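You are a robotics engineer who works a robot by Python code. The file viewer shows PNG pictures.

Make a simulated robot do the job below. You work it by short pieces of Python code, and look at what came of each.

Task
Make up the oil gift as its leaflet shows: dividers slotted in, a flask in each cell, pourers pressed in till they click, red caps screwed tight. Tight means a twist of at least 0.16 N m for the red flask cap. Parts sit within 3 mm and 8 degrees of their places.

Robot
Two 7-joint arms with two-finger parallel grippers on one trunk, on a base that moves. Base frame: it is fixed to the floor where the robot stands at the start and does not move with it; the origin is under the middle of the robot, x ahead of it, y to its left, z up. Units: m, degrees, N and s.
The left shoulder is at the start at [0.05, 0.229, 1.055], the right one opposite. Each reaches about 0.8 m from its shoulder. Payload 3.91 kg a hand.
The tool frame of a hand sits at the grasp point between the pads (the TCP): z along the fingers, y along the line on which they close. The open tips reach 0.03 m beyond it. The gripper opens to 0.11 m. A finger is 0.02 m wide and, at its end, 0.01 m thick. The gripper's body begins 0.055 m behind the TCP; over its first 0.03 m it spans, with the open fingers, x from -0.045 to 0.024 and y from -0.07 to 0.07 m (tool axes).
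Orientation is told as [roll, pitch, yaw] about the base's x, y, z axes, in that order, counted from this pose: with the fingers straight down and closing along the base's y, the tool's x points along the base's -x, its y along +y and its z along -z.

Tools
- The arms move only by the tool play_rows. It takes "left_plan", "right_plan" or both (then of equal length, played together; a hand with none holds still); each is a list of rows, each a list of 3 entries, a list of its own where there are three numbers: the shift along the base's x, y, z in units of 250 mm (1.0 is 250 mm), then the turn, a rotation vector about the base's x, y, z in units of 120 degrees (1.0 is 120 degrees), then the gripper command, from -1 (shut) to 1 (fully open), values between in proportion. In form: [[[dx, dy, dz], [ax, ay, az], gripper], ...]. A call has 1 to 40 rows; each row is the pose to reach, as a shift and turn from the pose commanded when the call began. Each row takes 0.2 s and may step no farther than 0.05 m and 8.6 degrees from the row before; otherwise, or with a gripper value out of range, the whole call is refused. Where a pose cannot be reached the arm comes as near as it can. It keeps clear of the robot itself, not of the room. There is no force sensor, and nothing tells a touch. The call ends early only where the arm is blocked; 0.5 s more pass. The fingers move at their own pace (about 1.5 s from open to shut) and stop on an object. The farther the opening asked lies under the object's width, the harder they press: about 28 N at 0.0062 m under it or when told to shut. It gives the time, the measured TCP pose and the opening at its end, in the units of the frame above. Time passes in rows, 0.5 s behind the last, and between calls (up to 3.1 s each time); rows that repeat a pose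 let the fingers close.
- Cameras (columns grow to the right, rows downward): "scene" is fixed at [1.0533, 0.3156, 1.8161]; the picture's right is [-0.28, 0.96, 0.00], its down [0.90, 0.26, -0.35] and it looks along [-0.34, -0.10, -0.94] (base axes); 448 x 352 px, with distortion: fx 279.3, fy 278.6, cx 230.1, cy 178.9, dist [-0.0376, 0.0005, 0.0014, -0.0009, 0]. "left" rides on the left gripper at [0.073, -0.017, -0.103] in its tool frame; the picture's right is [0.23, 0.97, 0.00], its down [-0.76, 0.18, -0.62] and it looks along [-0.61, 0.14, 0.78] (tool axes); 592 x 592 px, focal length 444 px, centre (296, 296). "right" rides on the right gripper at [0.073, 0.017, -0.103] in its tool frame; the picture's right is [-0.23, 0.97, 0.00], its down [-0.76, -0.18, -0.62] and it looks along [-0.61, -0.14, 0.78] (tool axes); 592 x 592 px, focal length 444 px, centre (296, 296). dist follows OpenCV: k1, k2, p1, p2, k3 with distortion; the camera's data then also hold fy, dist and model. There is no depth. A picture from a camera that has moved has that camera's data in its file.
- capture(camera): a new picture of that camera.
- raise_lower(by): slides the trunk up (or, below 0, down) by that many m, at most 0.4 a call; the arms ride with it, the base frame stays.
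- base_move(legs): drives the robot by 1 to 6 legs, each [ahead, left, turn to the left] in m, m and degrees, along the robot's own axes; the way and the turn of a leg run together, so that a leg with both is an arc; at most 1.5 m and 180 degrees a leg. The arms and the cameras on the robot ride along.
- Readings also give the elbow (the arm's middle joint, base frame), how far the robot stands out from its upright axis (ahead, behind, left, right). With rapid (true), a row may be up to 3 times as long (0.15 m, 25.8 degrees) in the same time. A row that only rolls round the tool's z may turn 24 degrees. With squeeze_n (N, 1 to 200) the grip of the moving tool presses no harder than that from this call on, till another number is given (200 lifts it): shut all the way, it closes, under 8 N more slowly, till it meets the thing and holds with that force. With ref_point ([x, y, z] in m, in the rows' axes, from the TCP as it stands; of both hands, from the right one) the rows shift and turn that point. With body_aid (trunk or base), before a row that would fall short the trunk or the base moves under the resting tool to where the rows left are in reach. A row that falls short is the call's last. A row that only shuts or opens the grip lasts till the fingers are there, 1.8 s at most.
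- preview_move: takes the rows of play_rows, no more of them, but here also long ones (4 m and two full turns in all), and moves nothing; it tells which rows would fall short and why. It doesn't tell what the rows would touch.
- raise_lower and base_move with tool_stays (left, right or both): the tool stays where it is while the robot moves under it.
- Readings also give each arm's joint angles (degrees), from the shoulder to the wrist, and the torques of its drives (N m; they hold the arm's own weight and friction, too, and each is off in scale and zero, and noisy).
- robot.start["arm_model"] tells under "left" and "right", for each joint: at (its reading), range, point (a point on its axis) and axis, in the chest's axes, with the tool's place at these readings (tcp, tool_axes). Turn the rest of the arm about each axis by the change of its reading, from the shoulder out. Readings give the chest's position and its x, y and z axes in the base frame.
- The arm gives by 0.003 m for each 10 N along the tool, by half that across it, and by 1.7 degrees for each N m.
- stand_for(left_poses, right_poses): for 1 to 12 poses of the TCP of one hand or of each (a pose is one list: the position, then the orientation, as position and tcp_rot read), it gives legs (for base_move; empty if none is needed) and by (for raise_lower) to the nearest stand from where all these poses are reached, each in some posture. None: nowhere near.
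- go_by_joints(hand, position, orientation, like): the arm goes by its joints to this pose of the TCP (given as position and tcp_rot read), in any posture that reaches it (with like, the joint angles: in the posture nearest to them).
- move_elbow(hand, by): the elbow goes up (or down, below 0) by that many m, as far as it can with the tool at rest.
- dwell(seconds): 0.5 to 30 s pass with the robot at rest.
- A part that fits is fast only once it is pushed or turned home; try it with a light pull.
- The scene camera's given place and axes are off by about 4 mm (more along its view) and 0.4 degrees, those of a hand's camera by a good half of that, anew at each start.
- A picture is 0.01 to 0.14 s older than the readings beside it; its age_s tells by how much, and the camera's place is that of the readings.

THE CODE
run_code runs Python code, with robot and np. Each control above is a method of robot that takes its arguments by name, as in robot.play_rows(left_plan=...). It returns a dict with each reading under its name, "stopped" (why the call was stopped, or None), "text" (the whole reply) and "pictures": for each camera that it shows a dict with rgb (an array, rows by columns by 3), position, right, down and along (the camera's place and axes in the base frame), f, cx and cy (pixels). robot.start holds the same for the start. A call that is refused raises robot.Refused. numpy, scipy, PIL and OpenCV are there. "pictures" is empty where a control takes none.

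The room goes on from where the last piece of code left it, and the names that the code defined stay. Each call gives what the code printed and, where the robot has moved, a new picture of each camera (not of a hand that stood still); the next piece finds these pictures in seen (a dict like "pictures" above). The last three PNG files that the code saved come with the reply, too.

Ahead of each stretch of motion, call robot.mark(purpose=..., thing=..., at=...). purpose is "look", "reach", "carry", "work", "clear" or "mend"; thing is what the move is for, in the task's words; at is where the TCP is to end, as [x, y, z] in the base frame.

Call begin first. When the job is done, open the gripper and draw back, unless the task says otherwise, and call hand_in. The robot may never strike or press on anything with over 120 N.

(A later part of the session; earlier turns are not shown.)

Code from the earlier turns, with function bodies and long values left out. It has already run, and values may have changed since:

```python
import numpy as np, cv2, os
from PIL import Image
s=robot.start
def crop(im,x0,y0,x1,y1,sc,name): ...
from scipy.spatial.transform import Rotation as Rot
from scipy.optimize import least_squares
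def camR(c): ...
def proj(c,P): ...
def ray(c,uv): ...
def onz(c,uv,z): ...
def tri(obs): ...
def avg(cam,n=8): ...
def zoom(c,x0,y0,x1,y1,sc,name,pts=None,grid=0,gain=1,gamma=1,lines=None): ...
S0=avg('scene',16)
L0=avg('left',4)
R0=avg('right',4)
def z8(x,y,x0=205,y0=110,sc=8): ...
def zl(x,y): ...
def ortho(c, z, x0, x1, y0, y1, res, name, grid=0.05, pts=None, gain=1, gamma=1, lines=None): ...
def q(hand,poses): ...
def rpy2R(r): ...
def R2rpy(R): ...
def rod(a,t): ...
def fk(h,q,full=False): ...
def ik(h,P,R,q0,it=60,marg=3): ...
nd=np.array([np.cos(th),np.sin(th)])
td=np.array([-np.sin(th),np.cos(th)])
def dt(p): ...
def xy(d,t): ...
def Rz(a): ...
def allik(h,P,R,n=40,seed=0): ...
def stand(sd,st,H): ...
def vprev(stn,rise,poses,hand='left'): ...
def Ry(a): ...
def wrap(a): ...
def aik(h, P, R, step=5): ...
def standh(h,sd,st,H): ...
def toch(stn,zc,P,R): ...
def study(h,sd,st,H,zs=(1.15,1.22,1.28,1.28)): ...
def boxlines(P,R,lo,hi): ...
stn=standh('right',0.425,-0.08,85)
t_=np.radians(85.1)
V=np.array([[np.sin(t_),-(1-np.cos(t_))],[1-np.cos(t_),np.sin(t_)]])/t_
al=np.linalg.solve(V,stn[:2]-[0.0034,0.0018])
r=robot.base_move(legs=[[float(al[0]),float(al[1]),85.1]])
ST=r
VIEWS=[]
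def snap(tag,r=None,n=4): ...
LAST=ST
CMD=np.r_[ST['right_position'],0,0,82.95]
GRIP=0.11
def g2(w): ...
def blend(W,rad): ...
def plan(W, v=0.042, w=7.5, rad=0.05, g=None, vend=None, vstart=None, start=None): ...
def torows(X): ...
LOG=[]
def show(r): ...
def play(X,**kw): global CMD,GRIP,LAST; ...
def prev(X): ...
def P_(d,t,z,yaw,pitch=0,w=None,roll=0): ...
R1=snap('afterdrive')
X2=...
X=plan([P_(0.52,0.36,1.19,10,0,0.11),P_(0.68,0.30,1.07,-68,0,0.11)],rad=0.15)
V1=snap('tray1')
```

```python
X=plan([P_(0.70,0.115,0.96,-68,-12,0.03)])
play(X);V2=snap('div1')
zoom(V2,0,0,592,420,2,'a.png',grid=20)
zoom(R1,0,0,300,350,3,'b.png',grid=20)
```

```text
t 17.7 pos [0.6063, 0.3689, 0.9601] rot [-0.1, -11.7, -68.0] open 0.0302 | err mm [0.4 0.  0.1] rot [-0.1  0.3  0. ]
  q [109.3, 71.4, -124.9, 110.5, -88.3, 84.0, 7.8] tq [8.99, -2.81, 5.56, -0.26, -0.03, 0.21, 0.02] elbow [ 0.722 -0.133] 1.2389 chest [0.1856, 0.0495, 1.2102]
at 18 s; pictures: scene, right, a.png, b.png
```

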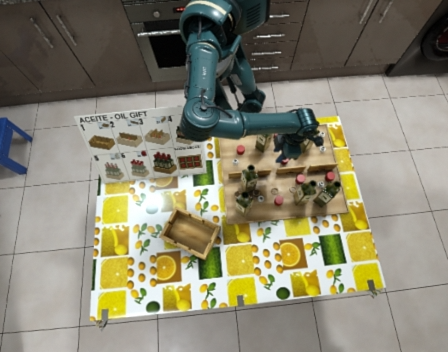

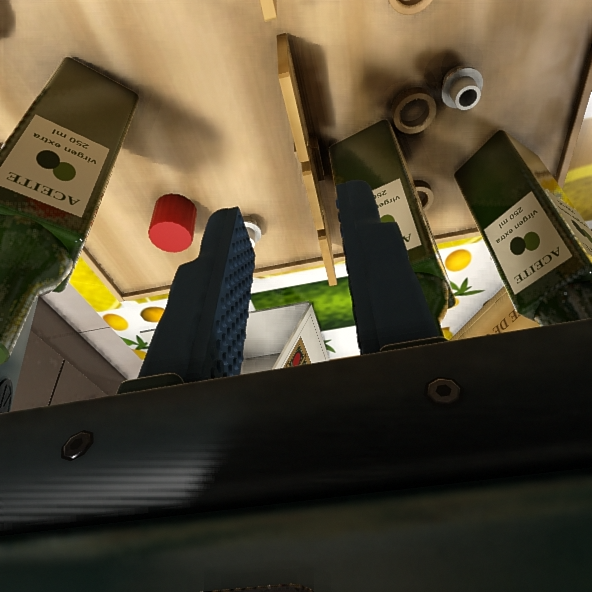

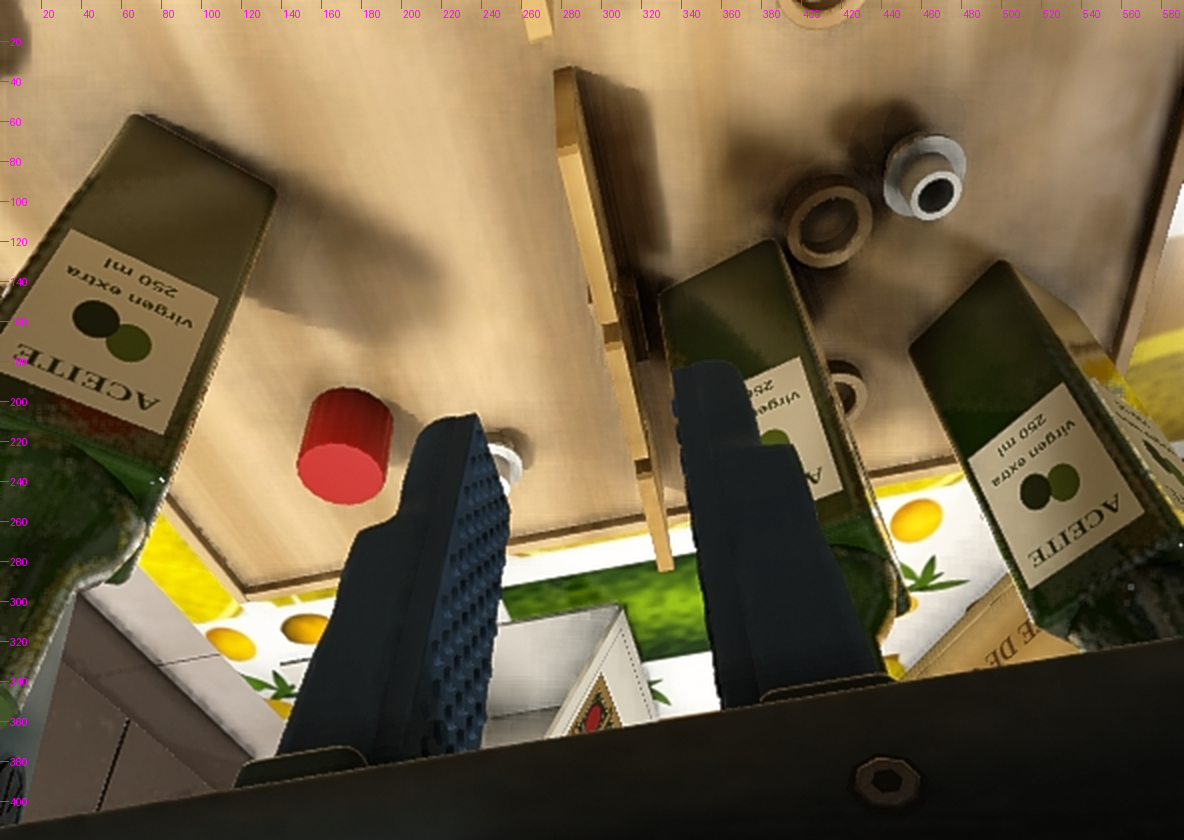

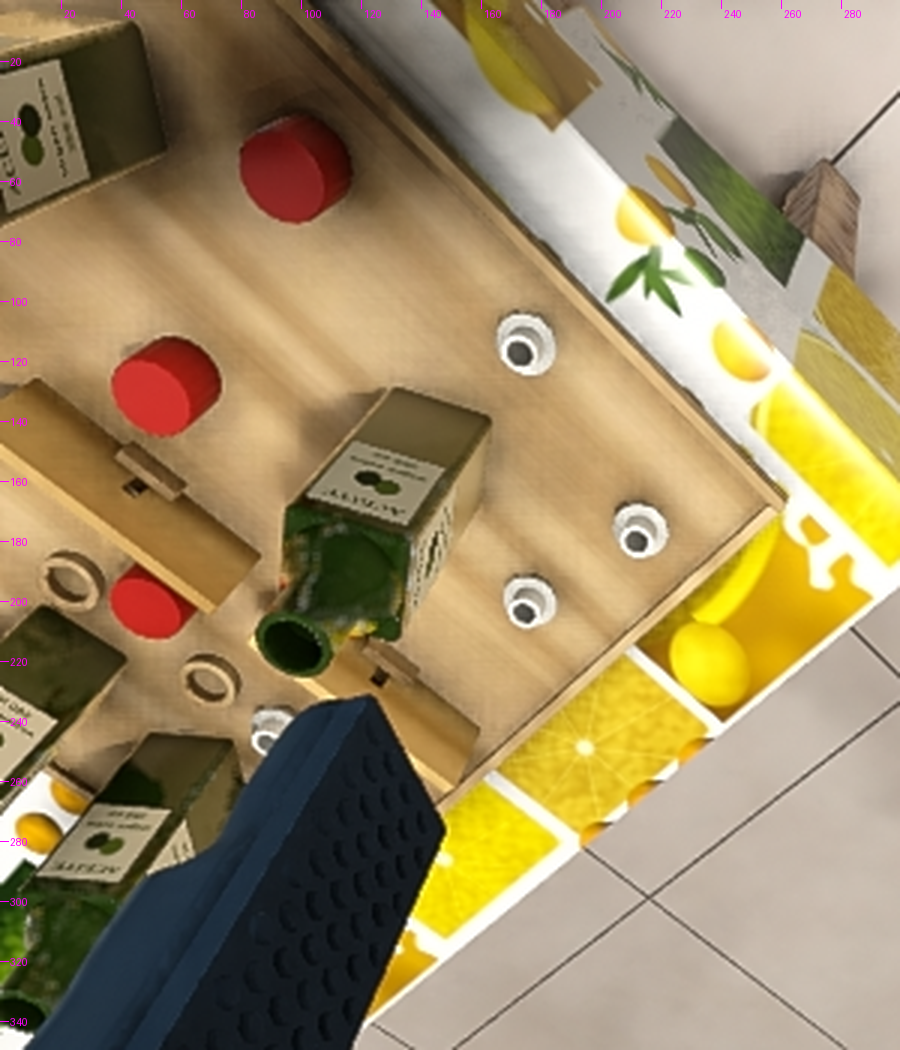

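```python
from scipy.ndimage import map_coordinates, gaussian_filter
def samp(c,P,sig=0.6):
    key='_f%.1f'%sig
    if key not in c: c[key]=gaussian_filter(np.sqrt(c['rgb'].astype(float)/255),(sig,sig,0))
    uv=proj(c,P.reshape(-1,3));im=c[key]
    return np.stack([map_coordinates(im[:,:,k],[uv[:,1],uv[:,0]],order=1,mode='nearest') for k in range(3)],-1).reshape(P.shape[:-1]+(3,))
def circ(c,P0,r,span=0.3,pol=0,n=60,ang=(0,360),fixr=False,its=2,chan=None):
    P0=np.array(P0,float).copy()
    for it in range(its):
        a=np.radians(np.linspace(*ang,n,endpoint=False));rs=r*np.linspace(1-span,1+span,41)
        U=np.c_[np.cos(a),np.sin(a),0*a];P=P0+U[:,None,:]*rs[None,:,None]
        I=samp(c,P);G=np.gradient(I,axis=1)
        g=np.linalg.norm(G,axis=2) if pol==0 else pol*(G@(np.ones(3) if chan is None else np.array(chan,float)))
        g=gaussian_filter(g,(0,1));k=g.argmax(1);ok=(k>0)&(k<40)&(g.max(1)>0.3*np.median(g.max(1)))
        E=P0+U*rs[k][:,None];E=E[ok]
        f=lambda x:np.linalg.norm(E[:,:2]-x[:2],axis=1)-(r if fixr else x[2])
        o=least_squares(f,[*P0[:2],r],loss='cauchy',f_scale=0.0003);P0[:2]=o.x[:2]
        if not fixr: r=o.x[2]
        span=span*0.7
    return P0,r,float(np.mean(np.abs(o.fun)<0.0005)*ok.mean())
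def ring(P,r,n=40): a=np.linspace(0,2*np.pi,n);return np.array(P)+r*np.c_[np.cos(a),np.sin(a),0*a]
h2=lambda x,y:(x/2-.5,y/2-.5);h3=lambda x,y:(x/3-.5,y/3-.5)
for n,o in dict(p1=[(R1,h3(519,353)),(V1,h2(255,298))],p2=[(R1,h3(636,541)),(V1,h2(216,58))],p5=[(V1,h2(913,561)),(V2,h2(936,196))],cap2=[(V1,h2(552,699)),(V2,h2(343,473))],cap3=[(V1,h2(586,431)),(R1,h3(153,395))],f2=[(V1,h2(310,445)),(R1,h3(294,647))],ring=[(V1,h2(854,569)),(V2,h2(828,226))],dv=[(V1,h2(715,547)),(V2,h2(569,151))],dvb=[(V1,h2(712,500)),(V2,h2(565,69))]).items():
    P,e=tri(o);print(n,P,dt(P),e)
zoom(V2,260,10,380,300,5,'a.png',grid=10,gamma=0.8)
zoom(V1,300,90,400,370,5,'b.png',grid=10,gamma=0.8)
zoom(V2,190,170,400,330,6,'c.png',grid=10,gamma=0.5)
```

```text
p1 [0.3826 0.4413 0.7869] [0.52  0.266] [array([2.5, 1.2]), array([2.6, 3.2])]
p2 [0.3755 0.5327 0.7868] [0.548 0.353] [array([1.9, 1.1]), array([2.8, 3.8])]
p5 [0.7186 0.3525 0.7903] [0.798 0.058] [array([0.7, 0.2]), array([-1.1, -0.2])]
cap2 [0.5397 0.2183 0.7887] [0.582 0.   ] [array([0. , 0.1]), array([ 0. , -0.1])]
cap3 [0.5353 0.4011 0.7902] [0.647 0.171] [array([1.5, 2. ]), array([2.1, 0.4])]
f2 [0.4472 0.4693 0.95  ] [0.59  0.268] [array([3.2, 3.8]), array([2.8, 0.7])]
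ring [0.6968 0.3311 0.7734] [0.77  0.046] [array([0.3, 0. ]), array([-0.5,  0.1])]
dv [0.6071 0.3564 0.8057] [0.696 0.103] [array([ 0.5, -0.2]), array([-0.9,  0.6])]
dvb [0.6056 0.3669 0.7785] [0.699 0.113] [array([ 0.2, -0. ]), array([-0.2,  0.1])]
at 18 s; pictures: a.png, b.png, c.png
```

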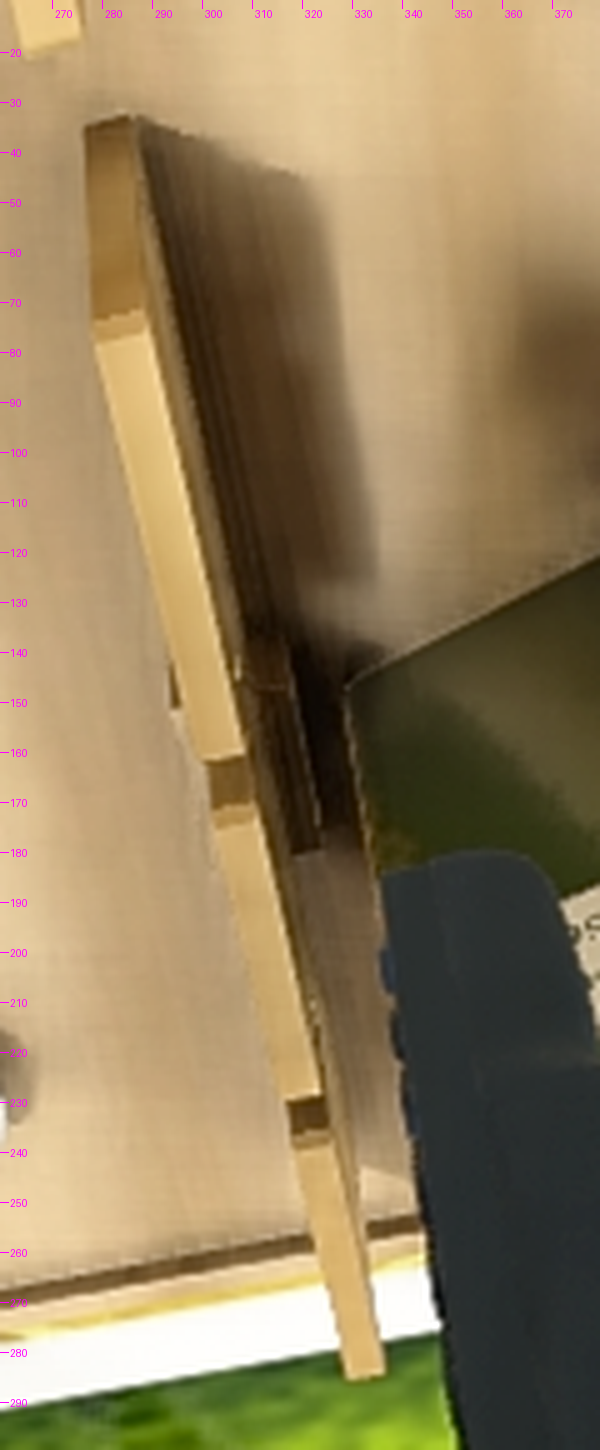

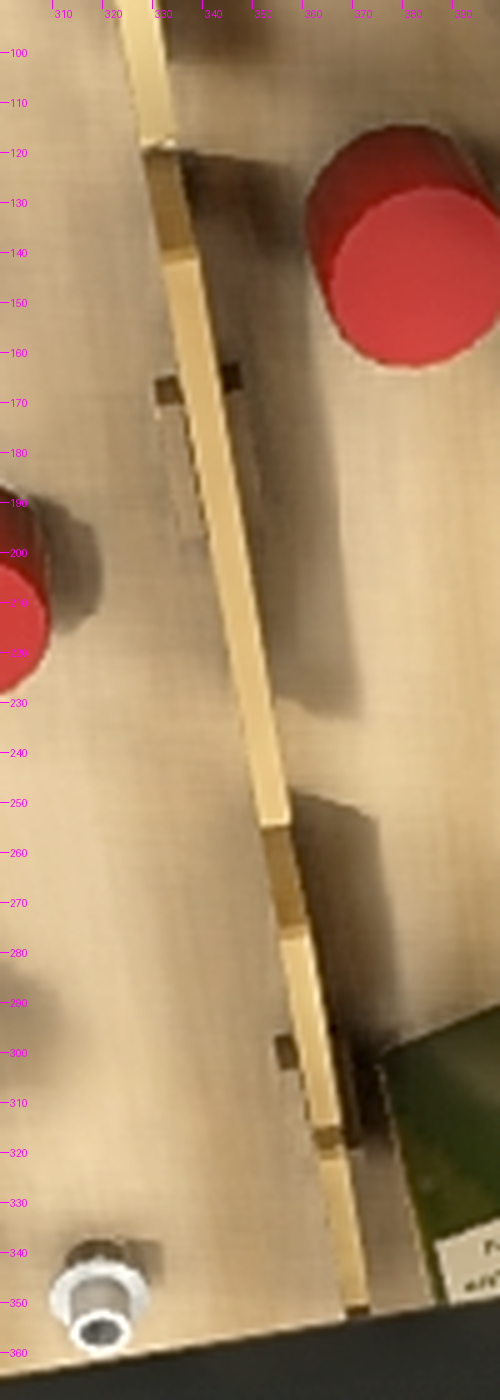

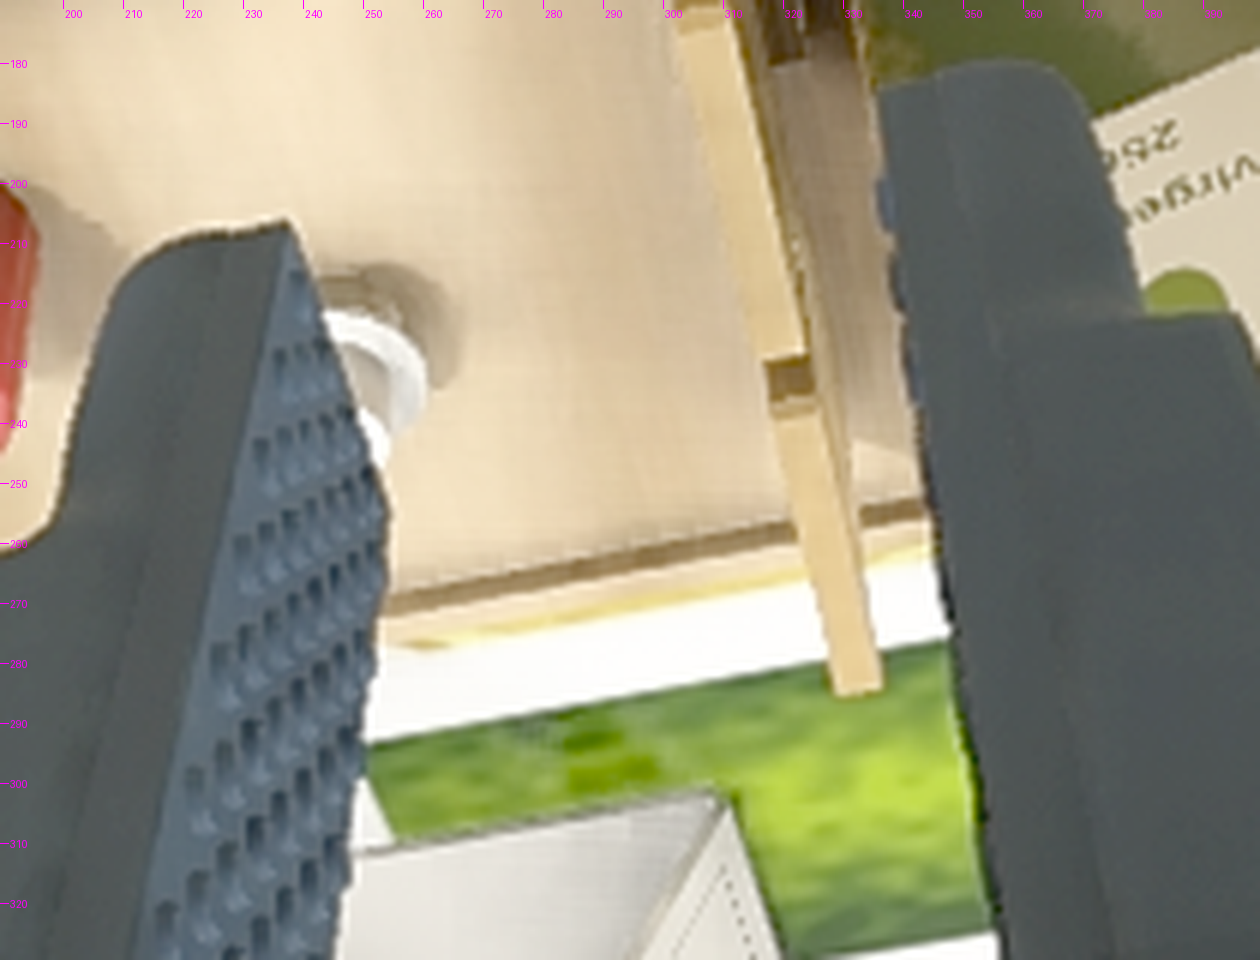

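```python
R0['P']=np.array(s['right_position']);R0['rpy']=np.array(s['right_tcp_rot']);R0['tag']='start'
for c in (R0,R1,V1,V2):
    Rt=rpy2R(c['rpy']);print(Rt.T@(c['position']-c['P']),(camR(c)@Rt).ravel())
OBS={}
def add(n,c,uv,sg=0.5): OBS.setdefault(n,[]).append((c,np.array(uv,float),sg))
def addc(n,c,uv,z,r,**k):
    P,rr,qv=circ(c,onz(c,uv,z),r,**k);u=proj(c,P)[0];print(n,c.get('tag'),'r',round(rr*1000,2),'q',round(qv,2),'shift',(u-uv).round(1));
    add(n,c,u,0.3 if qv>0.6 else 1.0)
for n,c,uv in [('p1',R1,h3(519,353)),('p1',V1,h2(255,298)),('p1',L0,zl(716,207)),('p2',R1,h3(636,541)),('p2',V1,h2(216,58)),('p3',R1,h3(524,612)),('p3',V1,h2(395,43)),('p6',V1,h2(817,66)),('p5',V1,h2(913,561)),('p5',V2,h2(936,196)),('p4',V1,h2(641,710))]:
    addc(n,c,uv,0.785,0.0052,pol=1)
for n,c,uv in [('c2',V1,h2(552,699)),('c2',V2,h2(343,473)),('c3',V1,h2(586,431)),('c3',R1,h3(153,395)),('c1',V1,h2(371,490)),('c1',R1,h3(282,177)),('c1',L0,zl(483,270)),('c4',V1,h2(767,290))]:
    addc(n,c,uv,0.79,0.0155,span=0.2)
for n,c,uv in [('f2',V1,h2(310,445)),('f2',R1,h3(294,647))]: addc(n,c,uv,0.948,0.0135,span=0.2)
for n,c,uv in [('r2',V1,h2(854,569)),('r2',V2,h2(828,226)),('r4',V1,h2(841,322)),('r4',R1,h3(72,581)),('r5',V1,h2(832,156)),('r5',R1,h3(209,679))]: addc(n,c,uv,0.768,0.0135,span=0.15,pol=-1)
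```

```text
[ 0.0739  0.016  -0.104 ] [-0.2255  0.9743 -0.0014 -0.762  -0.1773 -0.6228 -0.607  -0.1393  0.7823]
[ 0.0726  0.0171 -0.1024] [-0.2285  0.9736  0.001  -0.7602 -0.1778 -0.625  -0.6083 -0.1436  0.7807]
[ 0.0728  0.0162 -0.1036] [-0.2278  0.9737  0.0003 -0.7625 -0.1782 -0.622  -0.6056 -0.1419  0.783 ]
[ 0.0717  0.0155 -0.1039] [-0.228   0.9737 -0.     -0.7624 -0.1785 -0.622  -0.6057 -0.1418  0.7829]
p1 afterdrive r 4.93 q 0.9 shift [0.3 0.3]
p1 tray1 r 5.09 q 0.9 shift [0.3 1.1]
p1 None r 5.23 q 0.98 shift [0.6 0.3]
p2 afterdrive r 4.88 q 0.8 shift [0.2 0.2]
p2 tray1 r 5.13 q 1.0 shift [-0.9  0.3]
p3 afterdrive r 4.76 q 0.73 shift [0.  0.5]
p3 tray1 r 5.07 q 0.98 shift [-1.3  2.6]
p6 tray1 r 5.19 q 0.95 shift [0.7 0.1]
p5 tray1 r 5.04 q 0.85 shift [0.8 0.9]
p5 div1 r 5.21 q 1.0 shift [0.  0.1]
p4 tray1 r 4.86 q 0.4 shift [-0.4  1.3]
c2 tray1 r 15.67 q 0.65 shift [-0.5  2.3]
c2 div1 r 15.68 q 0.75 shift [-1.   1.1]
c3 tray1 r 15.76 q 0.78 shift [0.  0.7]
c3 afterdrive r 15.8 q 0.57 shift [-0.8  1. ]
c1 tray1 r 15.61 q 0.72 shift [-1.2  2.3]
c1 afterdrive r 15.71 q 0.68 shift [-0.   0.3]
c1 None r 15.67 q 0.72 shift [-0.7  0.7]
c4 tray1 r 15.76 q 0.82 shift [0.6 1.1]
f2 tray1 r 12.8 q 0.63 shift [0.2 0.9]
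f2 afterdrive r 12.84 q 0.67 shift [ 0.1 -1. ]
r2 tray1 r 14.27 q 0.95 shift [0.3 1.4]
r2 div1 r 14.07 q 0.95 shift [0.9 1.3]
r4 tray1 r 13.72 q 0.63 shift [0.4 1. ]
r4 afterdrive r 13.28 q 0.38 shift [-0.9  1.2]
r5 tray1 r 13.93 q 0.98 shift [0.5 0.4]
r5 afterdrive r 13.37 q 0.58 shift [-0.7  2. ]
at 18 s; pictures: none, as the robot has not moved
```

```python
def tiles(items,name,half=12,sc=12,gamma=0.6,cols=4):
    Is=[]
    for c,uv in items:
        x0=int(np.clip(round(uv[0])-half,0,c['rgb'].shape[1]-2*half));y0=int(np.clip(round(uv[1])-half,0,c['rgb'].shape[0]-2*half))
        Is.append(zoom(c,x0,y0,x0+2*half,y0+2*half,sc,'/tmp/t.png',pts=[uv],grid=5,gamma=gamma))
    w=2*half*sc+4;O=Image.new('RGB',(w*min(cols,len(Is)),w*((len(Is)-1)//cols+1)))
    for i,I in enumerate(Is): O.paste(I,(w*(i%cols),w*(i//cols)))
    O.save(name)
tiles([(V2,(237.3,206.2)),(V2,(253.5,254.5)),(V2,(336,184.5)),(R1,(123,232.5)),(R1,(148,276)),(R1,(467.5,156)),(R1,(467.5,214)),(R0,(467.5,214))],'a.png')
tiles([(R1,h3(787,497)),(L0,zl(1022,72)),(V2,h2(244,600)),(R0,(398,165)),(V2,h2(915,520)),(V2,h2(229,644)),(V2,h2(303,629)),(R0,(370,194)),(V1,h2(76,156)),(R1,h3(741,350)),(V1,h2(474,513)),(V2,h2(134,113)),(V1,h2(539,545)),(V2,h2(276,190)),(V1,h2(964,588)),(V2,h2(1002,260))],'b.png',gamma=0.9)
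```

```text
at 18 s; pictures: a.png, t.png, b.png
```

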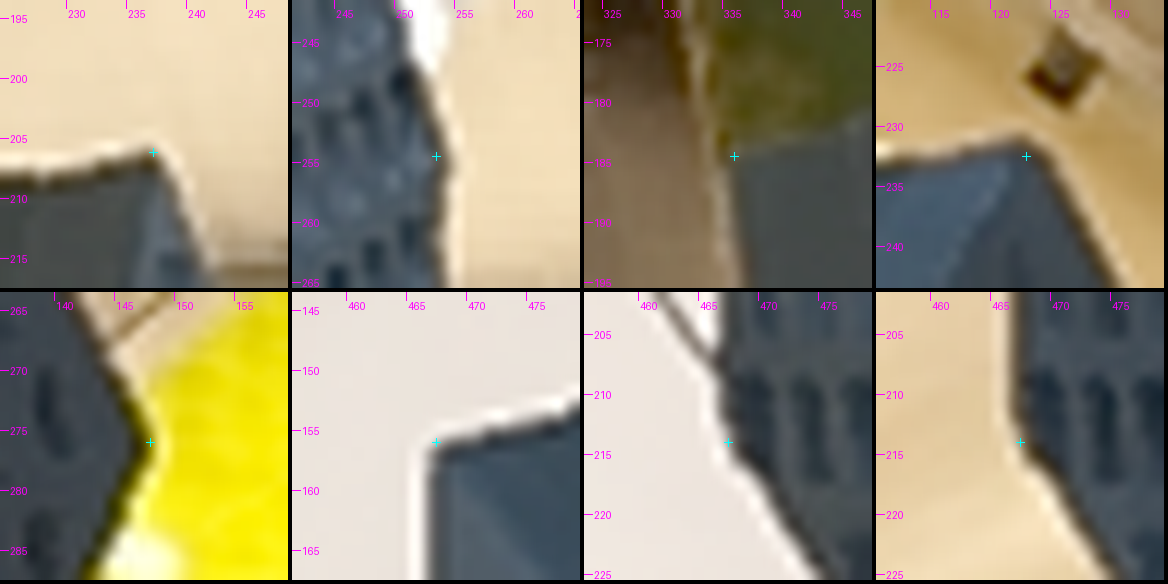

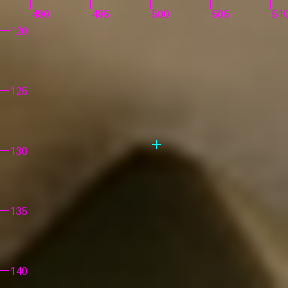

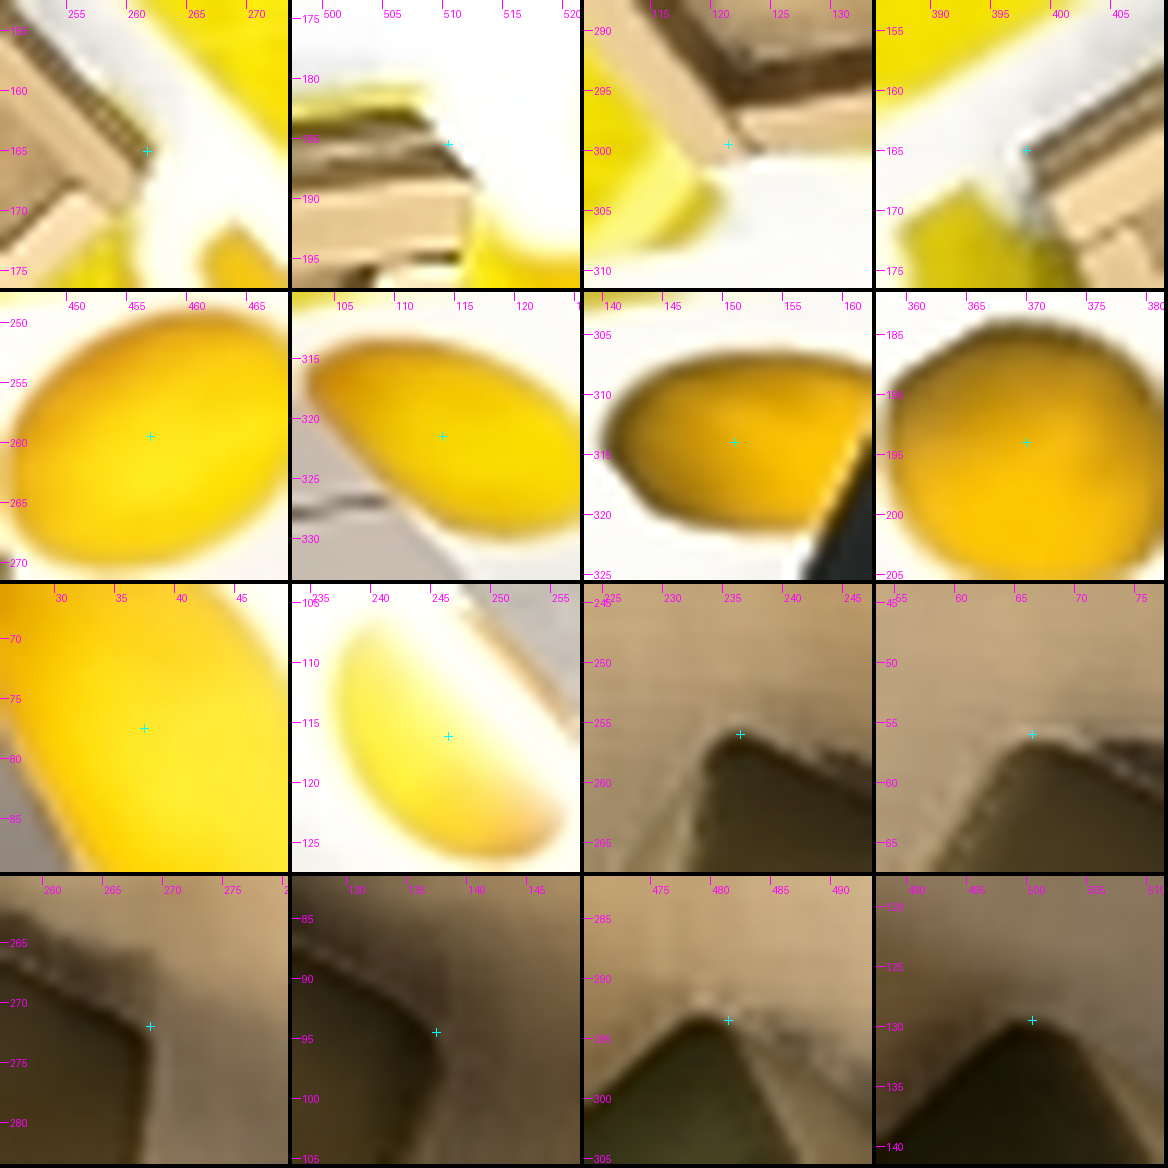

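```python
def zoom_(c,*a,**k): return zoom(c,*a,**k)
_zoom=zoom
import io
def tiles(items,name,half=12,sc=12,gamma=0.6,cols=4):
    Is=[]
    for c,uv in items:
        x0=int(np.clip(round(uv[0])-half,0,c['rgb'].shape[1]-2*half));y0=int(np.clip(round(uv[1])-half,0,c['rgb'].shape[0]-2*half))
        Is.append(zoom(c,x0,y0,x0+2*half,y0+2*half,sc,'/tmp/t.bmp',pts=[uv],grid=5 if half<20 else 10,gamma=gamma))
    w=2*half*sc+4;O=Image.new('RGB',(w*min(cols,len(Is)),w*((len(Is)-1)//cols+1)))
    for i,I in enumerate(Is): O.paste(I,(w*(i%cols),w*(i//cols)))
    O.save(name)
def unit(v): v=np.array(v,float);return v/np.linalg.norm(v)
Mp=np.array([0.073,0.017,-0.103])
al_=unit([-0.073,-0.017,0.094]);Mr0=np.array([[-0.2272,0.9738,0.0],[-0.7617,-0.1777,-0.623],[-0.6067,-0.1415,0.7822]]);u_,s_,v_=np.linalg.svd(Mr0);Mr=u_@v_
def orth(M): u,s_,v=np.linalg.svd(M);return u@v
def fuse(c):
    # fused TCP pose of a right-hand view
    if 'raw' not in c: c['raw']=(np.array(c['position']).copy(),camR(c).copy())
    p0,Rc=c['raw'];Rt2=orth(Rc.T@Mr);Rt1=rpy2R(c['rpy'])
    Rt=orth(Rt1+Rt2);P2=p0-Rt@Mp
    c['TP']=0.5*(c['P']+P2);c['TR']=Rt
for c in (R0,R1,V1,V2): fuse(c)
for c in (S0,L0): c['raw']=(np.array(c['position']).copy(),camR(c).copy())
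def rv(x): return Rot.from_rotvec(np.radians(x)).as_matrix()
HE=np.zeros(6)  # mm, deg in tool frame
def mount(he): return Mp+he[:3]/1000, Mr@rv(he[3:]).T
def setcam(c,p,R): c['position']=p;c['right'],c['down'],c['along']=R
def applyv(c,he,dv=np.zeros(6)):
    if 'TP' in c:
        mp,mr=mount(he);Rt=rv(dv[3:])@c['TR'];P=c['TP']+dv[:3]/1000;setcam(c,P+Rt@mp,mr@Rt.T);c['tP']=P;c['tR']=Rt
    else: setcam(c,c['raw'][0]+dv[:3]/1000,c['raw'][1]@rv(dv[3:]).T)
def toolcam(he):
    mp,mr=mount(he);c=dict(f=443.8,cx=296.,cy=296.);setcam(c,mp,mr);return c
FING=[((1,-1,.0302),(237.4,206.0)),((-1,-1,.0302),(254.0,255.0)),((1,1,.0302),(335.6,184.3)),((1,-1,.11),(123.2,230.8)),((-1,-1,.11),(148.4,276.3)),((1,1,.11),(467.0,156.2)),((-1,1,.11),(467.0,213.5))]
GRP={}  # name prefix -> common z
def BA(verbose=True,groups=('p','c','r','f','T')):
    global HE,PTS
    names=[n for n in OBS if len(OBS[n])>=2];vs=[]
    for n in names:
        for c,_,_ in OBS[n]:
            if not any(c is v for v in vs): vs.append(c)
    P0=[tri([(c,u) for c,u,_ in OBS[n]])[0] for n in names]
    x0=np.r_[HE,10.,0,30,np.concatenate([c.get('dv',np.zeros(6)) for c in vs]),np.ravel(P0)*1000]
    nv=len(vs)
    byv=[[(i,u,sg) for i,n in enumerate(names) for c,u,sg in OBS[n] if c is v] for v in vs]
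    def res(x,det=False):
        he=x[:6];a,e,zt=x[6:9]/1000;DV=x[9:9+6*nv].reshape(nv,6);P=x[9+6*nv:].reshape(-1,3)/1000
        r=[he[:3]/2.0,he[3:]/0.25,[(a-.01)/.001,e/.001,(zt-.03)/.0007]];D={}
        tc=toolcam(he);fr=np.concatenate([(proj(tc,[sx*a,sy*(w/2+e),zt])[0]-u)/0.7 for (sx,sy,w),u in FING]);r.append(fr);D['fing']=fr*.7
        for v,dv,ob in zip(vs,DV,byv):
            applyv(v,he,dv)
            if 'TP' in v: sp,sr=(0.5,0.07) if v.get('tag')!='start' else (1.0,0.12)
            elif 'dist' in v: sp,sr=4,0.4
            else: sp,sr=2.5,0.3
            r+= [dv[:3]/sp,dv[3:]/sr]
            E=proj(v,P[[o[0] for o in ob]])-np.array([o[1] for o in ob]);r.append((E/np.array([o[2] for o in ob])[:,None]).ravel())
            if det: D[v.get('tag','scene' if 'dist' in v else 'left')]=[(names[o[0]],e_.round(1).tolist()) for o,e_ in zip(ob,E) if np.abs(e_).max()>2*o[2]]+[round(float(np.sqrt((E**2).mean())),2),dv.round(2)]
        for g in groups:
            ix=[i for i,n in enumerate(names) if n[0]==g and n[1:].isdigit()]
            if len(ix)>1: r.append((P[ix,2]-P[ix,2].mean())/0.0002)
        return D if det else np.concatenate(r)
    o=least_squares(res,x0,loss='soft_l1',f_scale=2,x_scale='jac',max_nfev=25)
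    D=res(o.x,True);HE=o.x[:6];PTS={n:p for n,p in zip(names,o.x[9+6*nv:].reshape(-1,3)/1000)}
    for v,dv in zip(vs,o.x[9:9+6*nv].reshape(nv,6)): v['dv']=dv
    for v in VIEWS:
        if 'TP' in v: applyv(v,HE,v.get('dv',np.zeros(6)))
    C=np.linalg.inv(o.J.T@o.J) if hasattr(o,'J') else np.linalg.inv(o.jac.T@o.jac)
    print('HE',HE.round(2),'+-',np.sqrt(np.diag(C))[:6].round(2),'fing',o.x[6:9].round(2))
    if verbose:
        for k in D: print(k,D[k])
    return PTS
for n,c,uv in [('d1',V1,(358.6,277.4)),('d1',V2,(284.3,76.8)),('d2',V1,(365.0,314.6)),('d2',V2,(304.6,161.3)),('d3',V1,(366.0,321.2)),('d3',V2,(306.9,174.6)),('d4',V1,(370.6,350.6)),('d4',V2,(320.2,229.0))]: add(n,c,uv,0.6)
for n,c,uv in [('k1',V1,(236,256.3)),('k1',V2,(66.5,56.5)),('k2',V1,(479.3,293)),('k2',V2,(500.3,129.5))]: add(n,c,uv,1.0)
S0['tag']='scene';L0['tag']='left'
for n,p in dict(c1=(584,188),c2=(286,309),c3=(639,387),c4=(766,543)).items(): addc(n,S0,z8(*p),0.79,0.0155,span=0.4,pol=0)
for n,p in dict(f2=(885,105),p5=(449,708),p4=(245,409),r4=(705,638)).items(): add(n,S0,z8(*p),0.5)
BA()
for n,p in PTS.items(): print(n,p,dt(p))
```

```text
c1 scene r 16.31 q 0.22 shift [0.5 0.4]
c2 scene r 16.17 q 0.28 shift [0.1 0.1]
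c3 scene r 16.55 q 0.25 shift [ 0.1 -0.4]
c4 scene r 15.82 q 0.37 shift [-0.   0.2]
HE [-2.86  0.24  2.55 -0.06  0.03 -0.08] +- [0.37 0.28 0.79 0.09 0.08 0.09] fing [ 9.75  1.04 29.74]
fing [-0.2534 -0.1336  0.2527  0.3204  0.2516  0.3176  0.2095 -0.4488 -0.1005 -0.0178  0.1331  0.1559 -0.3447 -0.2014]
afterdrive [0.16, array([ 0.12, -0.05,  0.12,  0.01, -0.02, -0.01])]
tray1 [0.09, array([ 0.08,  0.4 , -0.24,  0.05, -0.01,  0.04])]
left [0.02, array([-0.64,  0.14, -1.04, -0.02,  0.1 ,  0.05])]
div1 [0.07, array([-0.17, -0.38,  0.16, -0.02,  0.  , -0.01])]
scene [0.28, array([-0.91,  1.59, -0.91,  0.08,  0.13, -0.37])]
p1 [0.3835 0.4415 0.7847] [0.521 0.266]
p2 [0.3756 0.5329 0.7847] [0.548 0.353]
p3 [0.4416 0.5465 0.7847] [0.614 0.341]
p5 [0.7232 0.3486 0.7847] [0.801 0.052]
p4 [0.5984 0.2129 0.7847] [ 0.635 -0.027]
c2 [0.542  0.2185 0.7909] [ 0.584 -0.   ]
c3 [0.536  0.4027 0.7909] [0.648 0.173]
c1 [0.4335 0.3518 0.7909] [0.534 0.164]
c4 [0.6034 0.4811 0.7909] [0.74 0.22]
f2 [0.4479 0.4693 0.9472] [0.591 0.267]
r2 [0.7019 0.3259 0.7669] [0.773 0.039]
r4 [0.6476 0.4641 0.7668] [0.774 0.188]
r5 [0.6206 0.5325 0.7669] [0.775 0.261]
d1 [0.6088 0.3583 0.815 ] [0.699 0.104]
d2 [0.6281 0.3096 0.8121] [0.698 0.052]
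d3 [0.631  0.3014 0.8132] [0.698 0.043]
d4 [0.6484 0.257  0.8109] [ 0.697 -0.005]
k1 [0.4844 0.329  0.7618] [0.572 0.124]
k2 [0.7685 0.3209 0.762 ] [0.833 0.01 ]
at 18 s; pictures: none, as the robot has not moved
```

```python
def dtz(p): return np.round([p[0]*nd[0]+p[1]*nd[1],p[0]*td[0]+p[1]*td[1],p[2]],4)
for z in (0.811,0.813):
  for uv in [(278.8,77.8),(289.6,75.9),(300.8,162),(308.4,160.6),(303,175.2),(310.8,173.8),(316.7,229.8),(323.6,228.4),(328.3,285.4),(336.2,284.3)]: print(z,uv,dtz(onz(V2,uv,z)))
for uv in [(276.6,35.2),(286.6,32.6),(329,147.2),(387,119),(455,174),(500.3,129.5),(66.5,56.5),(137.5,95)]: print(uv,dtz(onz(V2,uv,0.761)))
for uv in [(332.2,142.2),(338.9,140.8),(351.5,255.3),(357.3,254.3),(328,119.8),(334.5,118.5),(356,278),(361.3,277)]: print('V1',uv,dtz(onz(V1,uv,0.812)))
print(dtz(onz(S0,z8(369,461),0.947)))
```

```text
0.811 (278.8, 77.8) [0.6955 0.1026 0.811 ]
0.811 (289.6, 75.9) [0.7012 0.1021 0.811 ]
0.811 (300.8, 162) [0.6959 0.0512 0.811 ]
0.811 (308.4, 160.6) [0.7006 0.0509 0.811 ]
0.811 (303, 175.2) [0.6952 0.0417 0.811 ]
0.811 (310.8, 173.8) [0.7001 0.0415 0.811 ]
0.811 (316.7, 229.8) [ 0.6951 -0.0045  0.811 ]
0.811 (323.6, 228.4) [ 0.7    -0.0045  0.811 ]
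0.811 (328.3, 285.4) [ 0.6931 -0.0647  0.811 ]
0.811 (336.2, 284.3) [ 0.6994 -0.0651  0.811 ]
0.813 (278.8, 77.8) [0.6957 0.1034 0.813 ]
0.813 (289.6, 75.9) [0.7013 0.103  0.813 ]
0.813 (300.8, 162) [0.6961 0.0525 0.813 ]
0.813 (308.4, 160.6) [0.7007 0.0522 0.813 ]
0.813 (303, 175.2) [0.6954 0.0431 0.813 ]
0.813 (310.8, 173.8) [0.7003 0.0428 0.813 ]
0.813 (316.7, 229.8) [ 0.6953 -0.0027  0.813 ]
0.813 (323.6, 228.4) [ 0.7002 -0.0027  0.813 ]
0.813 (328.3, 285.4) [ 0.6933 -0.0624  0.813 ]
0.813 (336.2, 284.3) [ 0.6996 -0.0628  0.813 ]
(276.6, 35.2) [0.6959 0.105  0.761 ]
(286.6, 32.6) [0.7019 0.105  0.761 ]
(329, 147.2) [0.7136 0.0254 0.761 ]
(387, 119) [0.7556 0.0366 0.761 ]
(455, 174) [ 0.8035 -0.0211  0.761 ]
(500.3, 129.5) [0.8332 0.009  0.761 ]
(66.5, 56.5) [0.572  0.1234 0.761 ]
(137.5, 95) [0.6011 0.0924 0.761 ]
V1 (332.2, 142.2) [0.6972 0.2406 0.812 ]
V1 (338.9, 140.8) [0.7027 0.2405 0.812 ]
V1 (351.5, 255.3) [0.6957 0.1294 0.812 ]
V1 (357.3, 254.3) [0.7013 0.1292 0.812 ]
V1 (328, 119.8) [0.6972 0.2587 0.812 ]
V1 (334.5, 118.5) [0.7023 0.2585 0.812 ]
V1 (356, 278) [0.696  0.1016 0.812 ]
V1 (361.3, 277) [0.7013 0.1017 0.812 ]
[0.7371 0.011  0.947 ]
at 18 s; pictures: none, as the robot has not moved
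```

```python
def snap(tag,n=4):
    c=avg('right',n);c['tag']=tag;c['cmd']=CMD.copy();rr=LAST
    c['P']=np.array(rr['right_position']);c['rpy']=np.array(rr['right_tcp_rot']);c['q']=np.array(rr['right_joint angles']);c['open']=rr['right_opening'];c['tq']=np.array(rr['right_joint torques'])
    fuse(c);applyv(c,HE);VIEWS.append(c)
    print(' view',tag,'TCP-cmd mm',((c['tP']-CMD[:3])*1000).round(1),'rpy-cmd',wrap(R2rpy(c['tR'])-CMD[3:]).round(2))
    return c
robot.mark(purpose='reach',thing='long divider',at=[*map(float,xy(0.698,0.068)),0.815])
X=plan([P_(0.6982,0.080,0.875,-68.7,-12.3,0.022),P_(0.698,0.068,0.815,-68.7,-12.3,0.022)],v=0.03,rad=0.03)
play(X);V3=snap('div1_grasp')
def dline(c,d0,t0,d1,t1,z): return proj(c,[[*xy(d0,t0),z],[*xy(d1,t1),z]])
zoom(V3,150,0,450,400,3,'a.png',grid=20,gamma=0.7,pts=proj(V3,[[*xy(0.6984,0.103),.812],[*xy(0.6983,0.052),.812],[*xy(0.6976,-0.0036),.812],[*xy(0.6963,-0.064),.812],V3['tP']]))
```

```text
t 19.7 pos [0.6217, 0.323, 0.8147] rot [0.0, -12.4, -68.6] open 0.0226 | err mm [-0.  -1.5 -0.3] rot [ 0.  -0.1  0.1]
  q [83.7, 70.5, -123.6, 104.5, -101.6, 64.9, 9.6] tq [9.3, 2.22, 4.39, 1.62, -0.07, 0.36, 0.07] elbow [ 0.723 -0.127] 1.1847 chest [0.1846, 0.0497, 1.21]
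 view div1_grasp TCP-cmd mm [-0.3 -1.6 -0.2] rpy-cmd [ 0.05 -0.16  0.08]
at 20 s; pictures: scene, right, a.png
```

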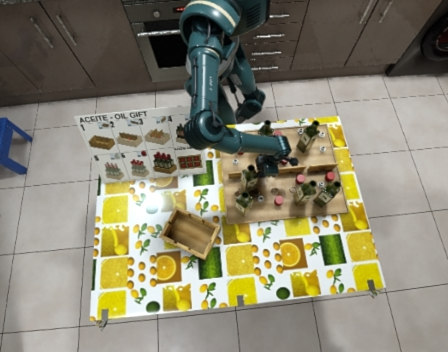

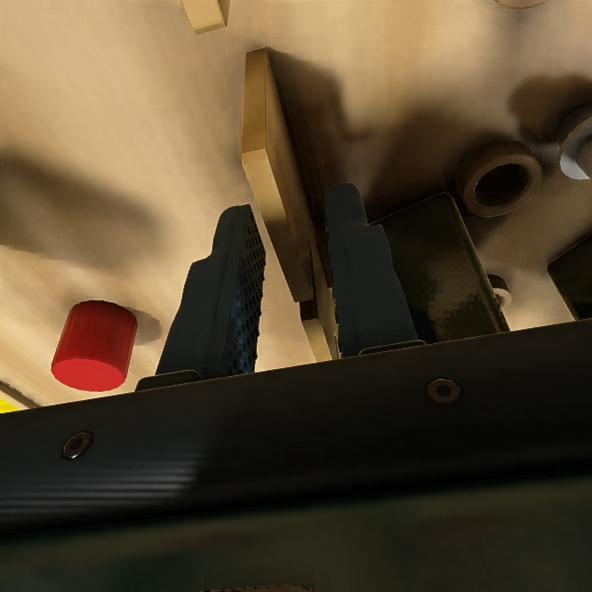

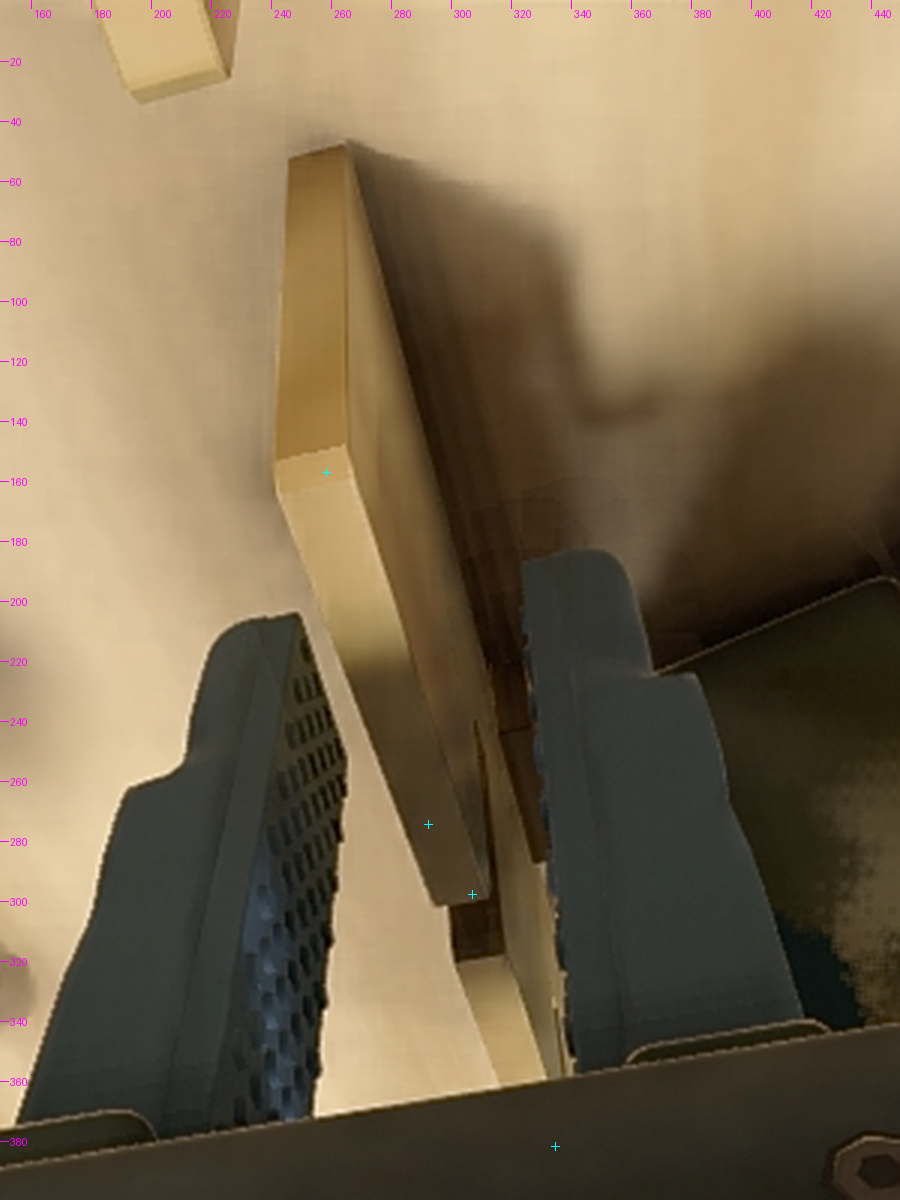

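```python
add('d1',V3,(255,162),0.8);add('d2',V3,(303.7,300.3),0.8);add('d3',V3,(310.3,322.5),2)
add('e1',V3,(255.5,49.5),0.8);add('e1',V2,(281.6,33.9),0.6)
add('e2',V3,(211,28.5),1);add('e2',V2,(269.8,19.3),0.6);add('e2',V1,(354.4,254.8),0.6)
addc('c2',V3,(89,372),0.791,0.0157,span=0.15);addc('r2',V3,(502,184),0.767,0.014,span=0.15,pol=-1)
BA();print({n:dtz(PTS[n]) for n in ('d1','d2','e1','e2')})
def hold(n=1,w=None): return np.array([np.r_[CMD,GRIP if w is None else w]]*n)
robot.mark(purpose='carry',thing='long divider',at=[0.935,0.176,0.815])
X=plan([np.r_[CMD[:2],1.03,CMD[3:],0],[0.88,0.25,1.03,0,-12.3,-92,0],[0.935,0.215,0.915,0,-12.3,-97.5,0]],rad=[0.035,0.07],vstart=0.005,start=np.r_[CMD,0]);prev(X)
play(hold(1,0));G1=snap('div1_closed')
play(X);V4=snap('crateA')
zoom(V4,0,0,592,420,2,'a.png',grid=20)
```

```text
c2 div1_grasp r 16.01 q 0.48 shift [-0.6  2.8]
r2 div1_grasp r 14.0 q 0.87 shift [-0.4  3.3]
HE [-2.84  0.32  2.53 -0.04  0.03 -0.05] +- [0.35 0.25 0.78 0.08 0.08 0.09] fing [ 9.76  1.05 29.73]
fing [-0.3102 -0.1036  0.2214  0.334   0.2191  0.3121  0.216  -0.3976 -0.0772  0.0114  0.0891  0.1127 -0.3609 -0.2437]
afterdrive [0.17, array([ 0.  , -0.06,  0.09,  0.01, -0.  , -0.01])]
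tray1 [0.13, array([ 0.07,  0.33, -0.3 ,  0.05, -0.01,  0.03])]
left [0.01, array([-0.78,  0.07, -1.06, -0.01,  0.12,  0.02])]
div1 [0.23, array([-0.32, -0.55,  0.08, -0.02,  0.01, -0.03])]
scene [0.3, array([-0.93,  1.55, -0.9 ,  0.07,  0.13, -0.37])]
div1_grasp [0.37, array([ 0.29,  0.21,  0.18, -0.01,  0.01,  0.01])]
{'d1': array([0.6985, 0.1044, 0.8157]), 'd2': array([0.6979, 0.0528, 0.8136]), 'e1': array([0.6985, 0.1053, 0.7614]), 'e2': array([0.6983, 0.1298, 0.8122])}
19 rows; every row is in reach
t 20.5 pos [0.6218, 0.3231, 0.8147] rot [0.0, -12.4, -68.6] open 0.0055 | err mm [ 0.1 -1.4 -0.3] rot [ 0.  -0.1  0.1]
  q [83.7, 70.5, -123.6, 104.5, -101.6, 64.9, 9.6] tq [8.72, 1.88, 4.36, 1.11, -0.03, 0.34, 0.06] elbow [ 0.723 -0.127] 1.1847 chest [0.1846, 0.0497, 1.21]
 view div1_closed TCP-cmd mm [-0.3 -1.5 -0.1] rpy-cmd [ 0.05 -0.15  0.08]
t 24.7 pos [0.9354, 0.2152, 0.9149] rot [0.3, -12.4, -97.6] open 0.0052 | err mm [ 0.4  0.2 -0.1] rot [ 0.3 -0.1 -0.1]
  q [88.0, 87.0, -114.7, 52.7, -81.0, 78.9, -34.7] tq [6.08, 2.26, 4.13, -1.21, -0.33, 0.27, 0.08] elbow [ 0.702 -0.208] 1.2049 chest [0.1846, 0.0501, 1.2114]
 view crateA TCP-cmd mm [ 0.1  0.  -0.3] rpy-cmd [ 0.29 -0.15 -0.08]
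at 25 s; pictures: scene, right, a.png
```

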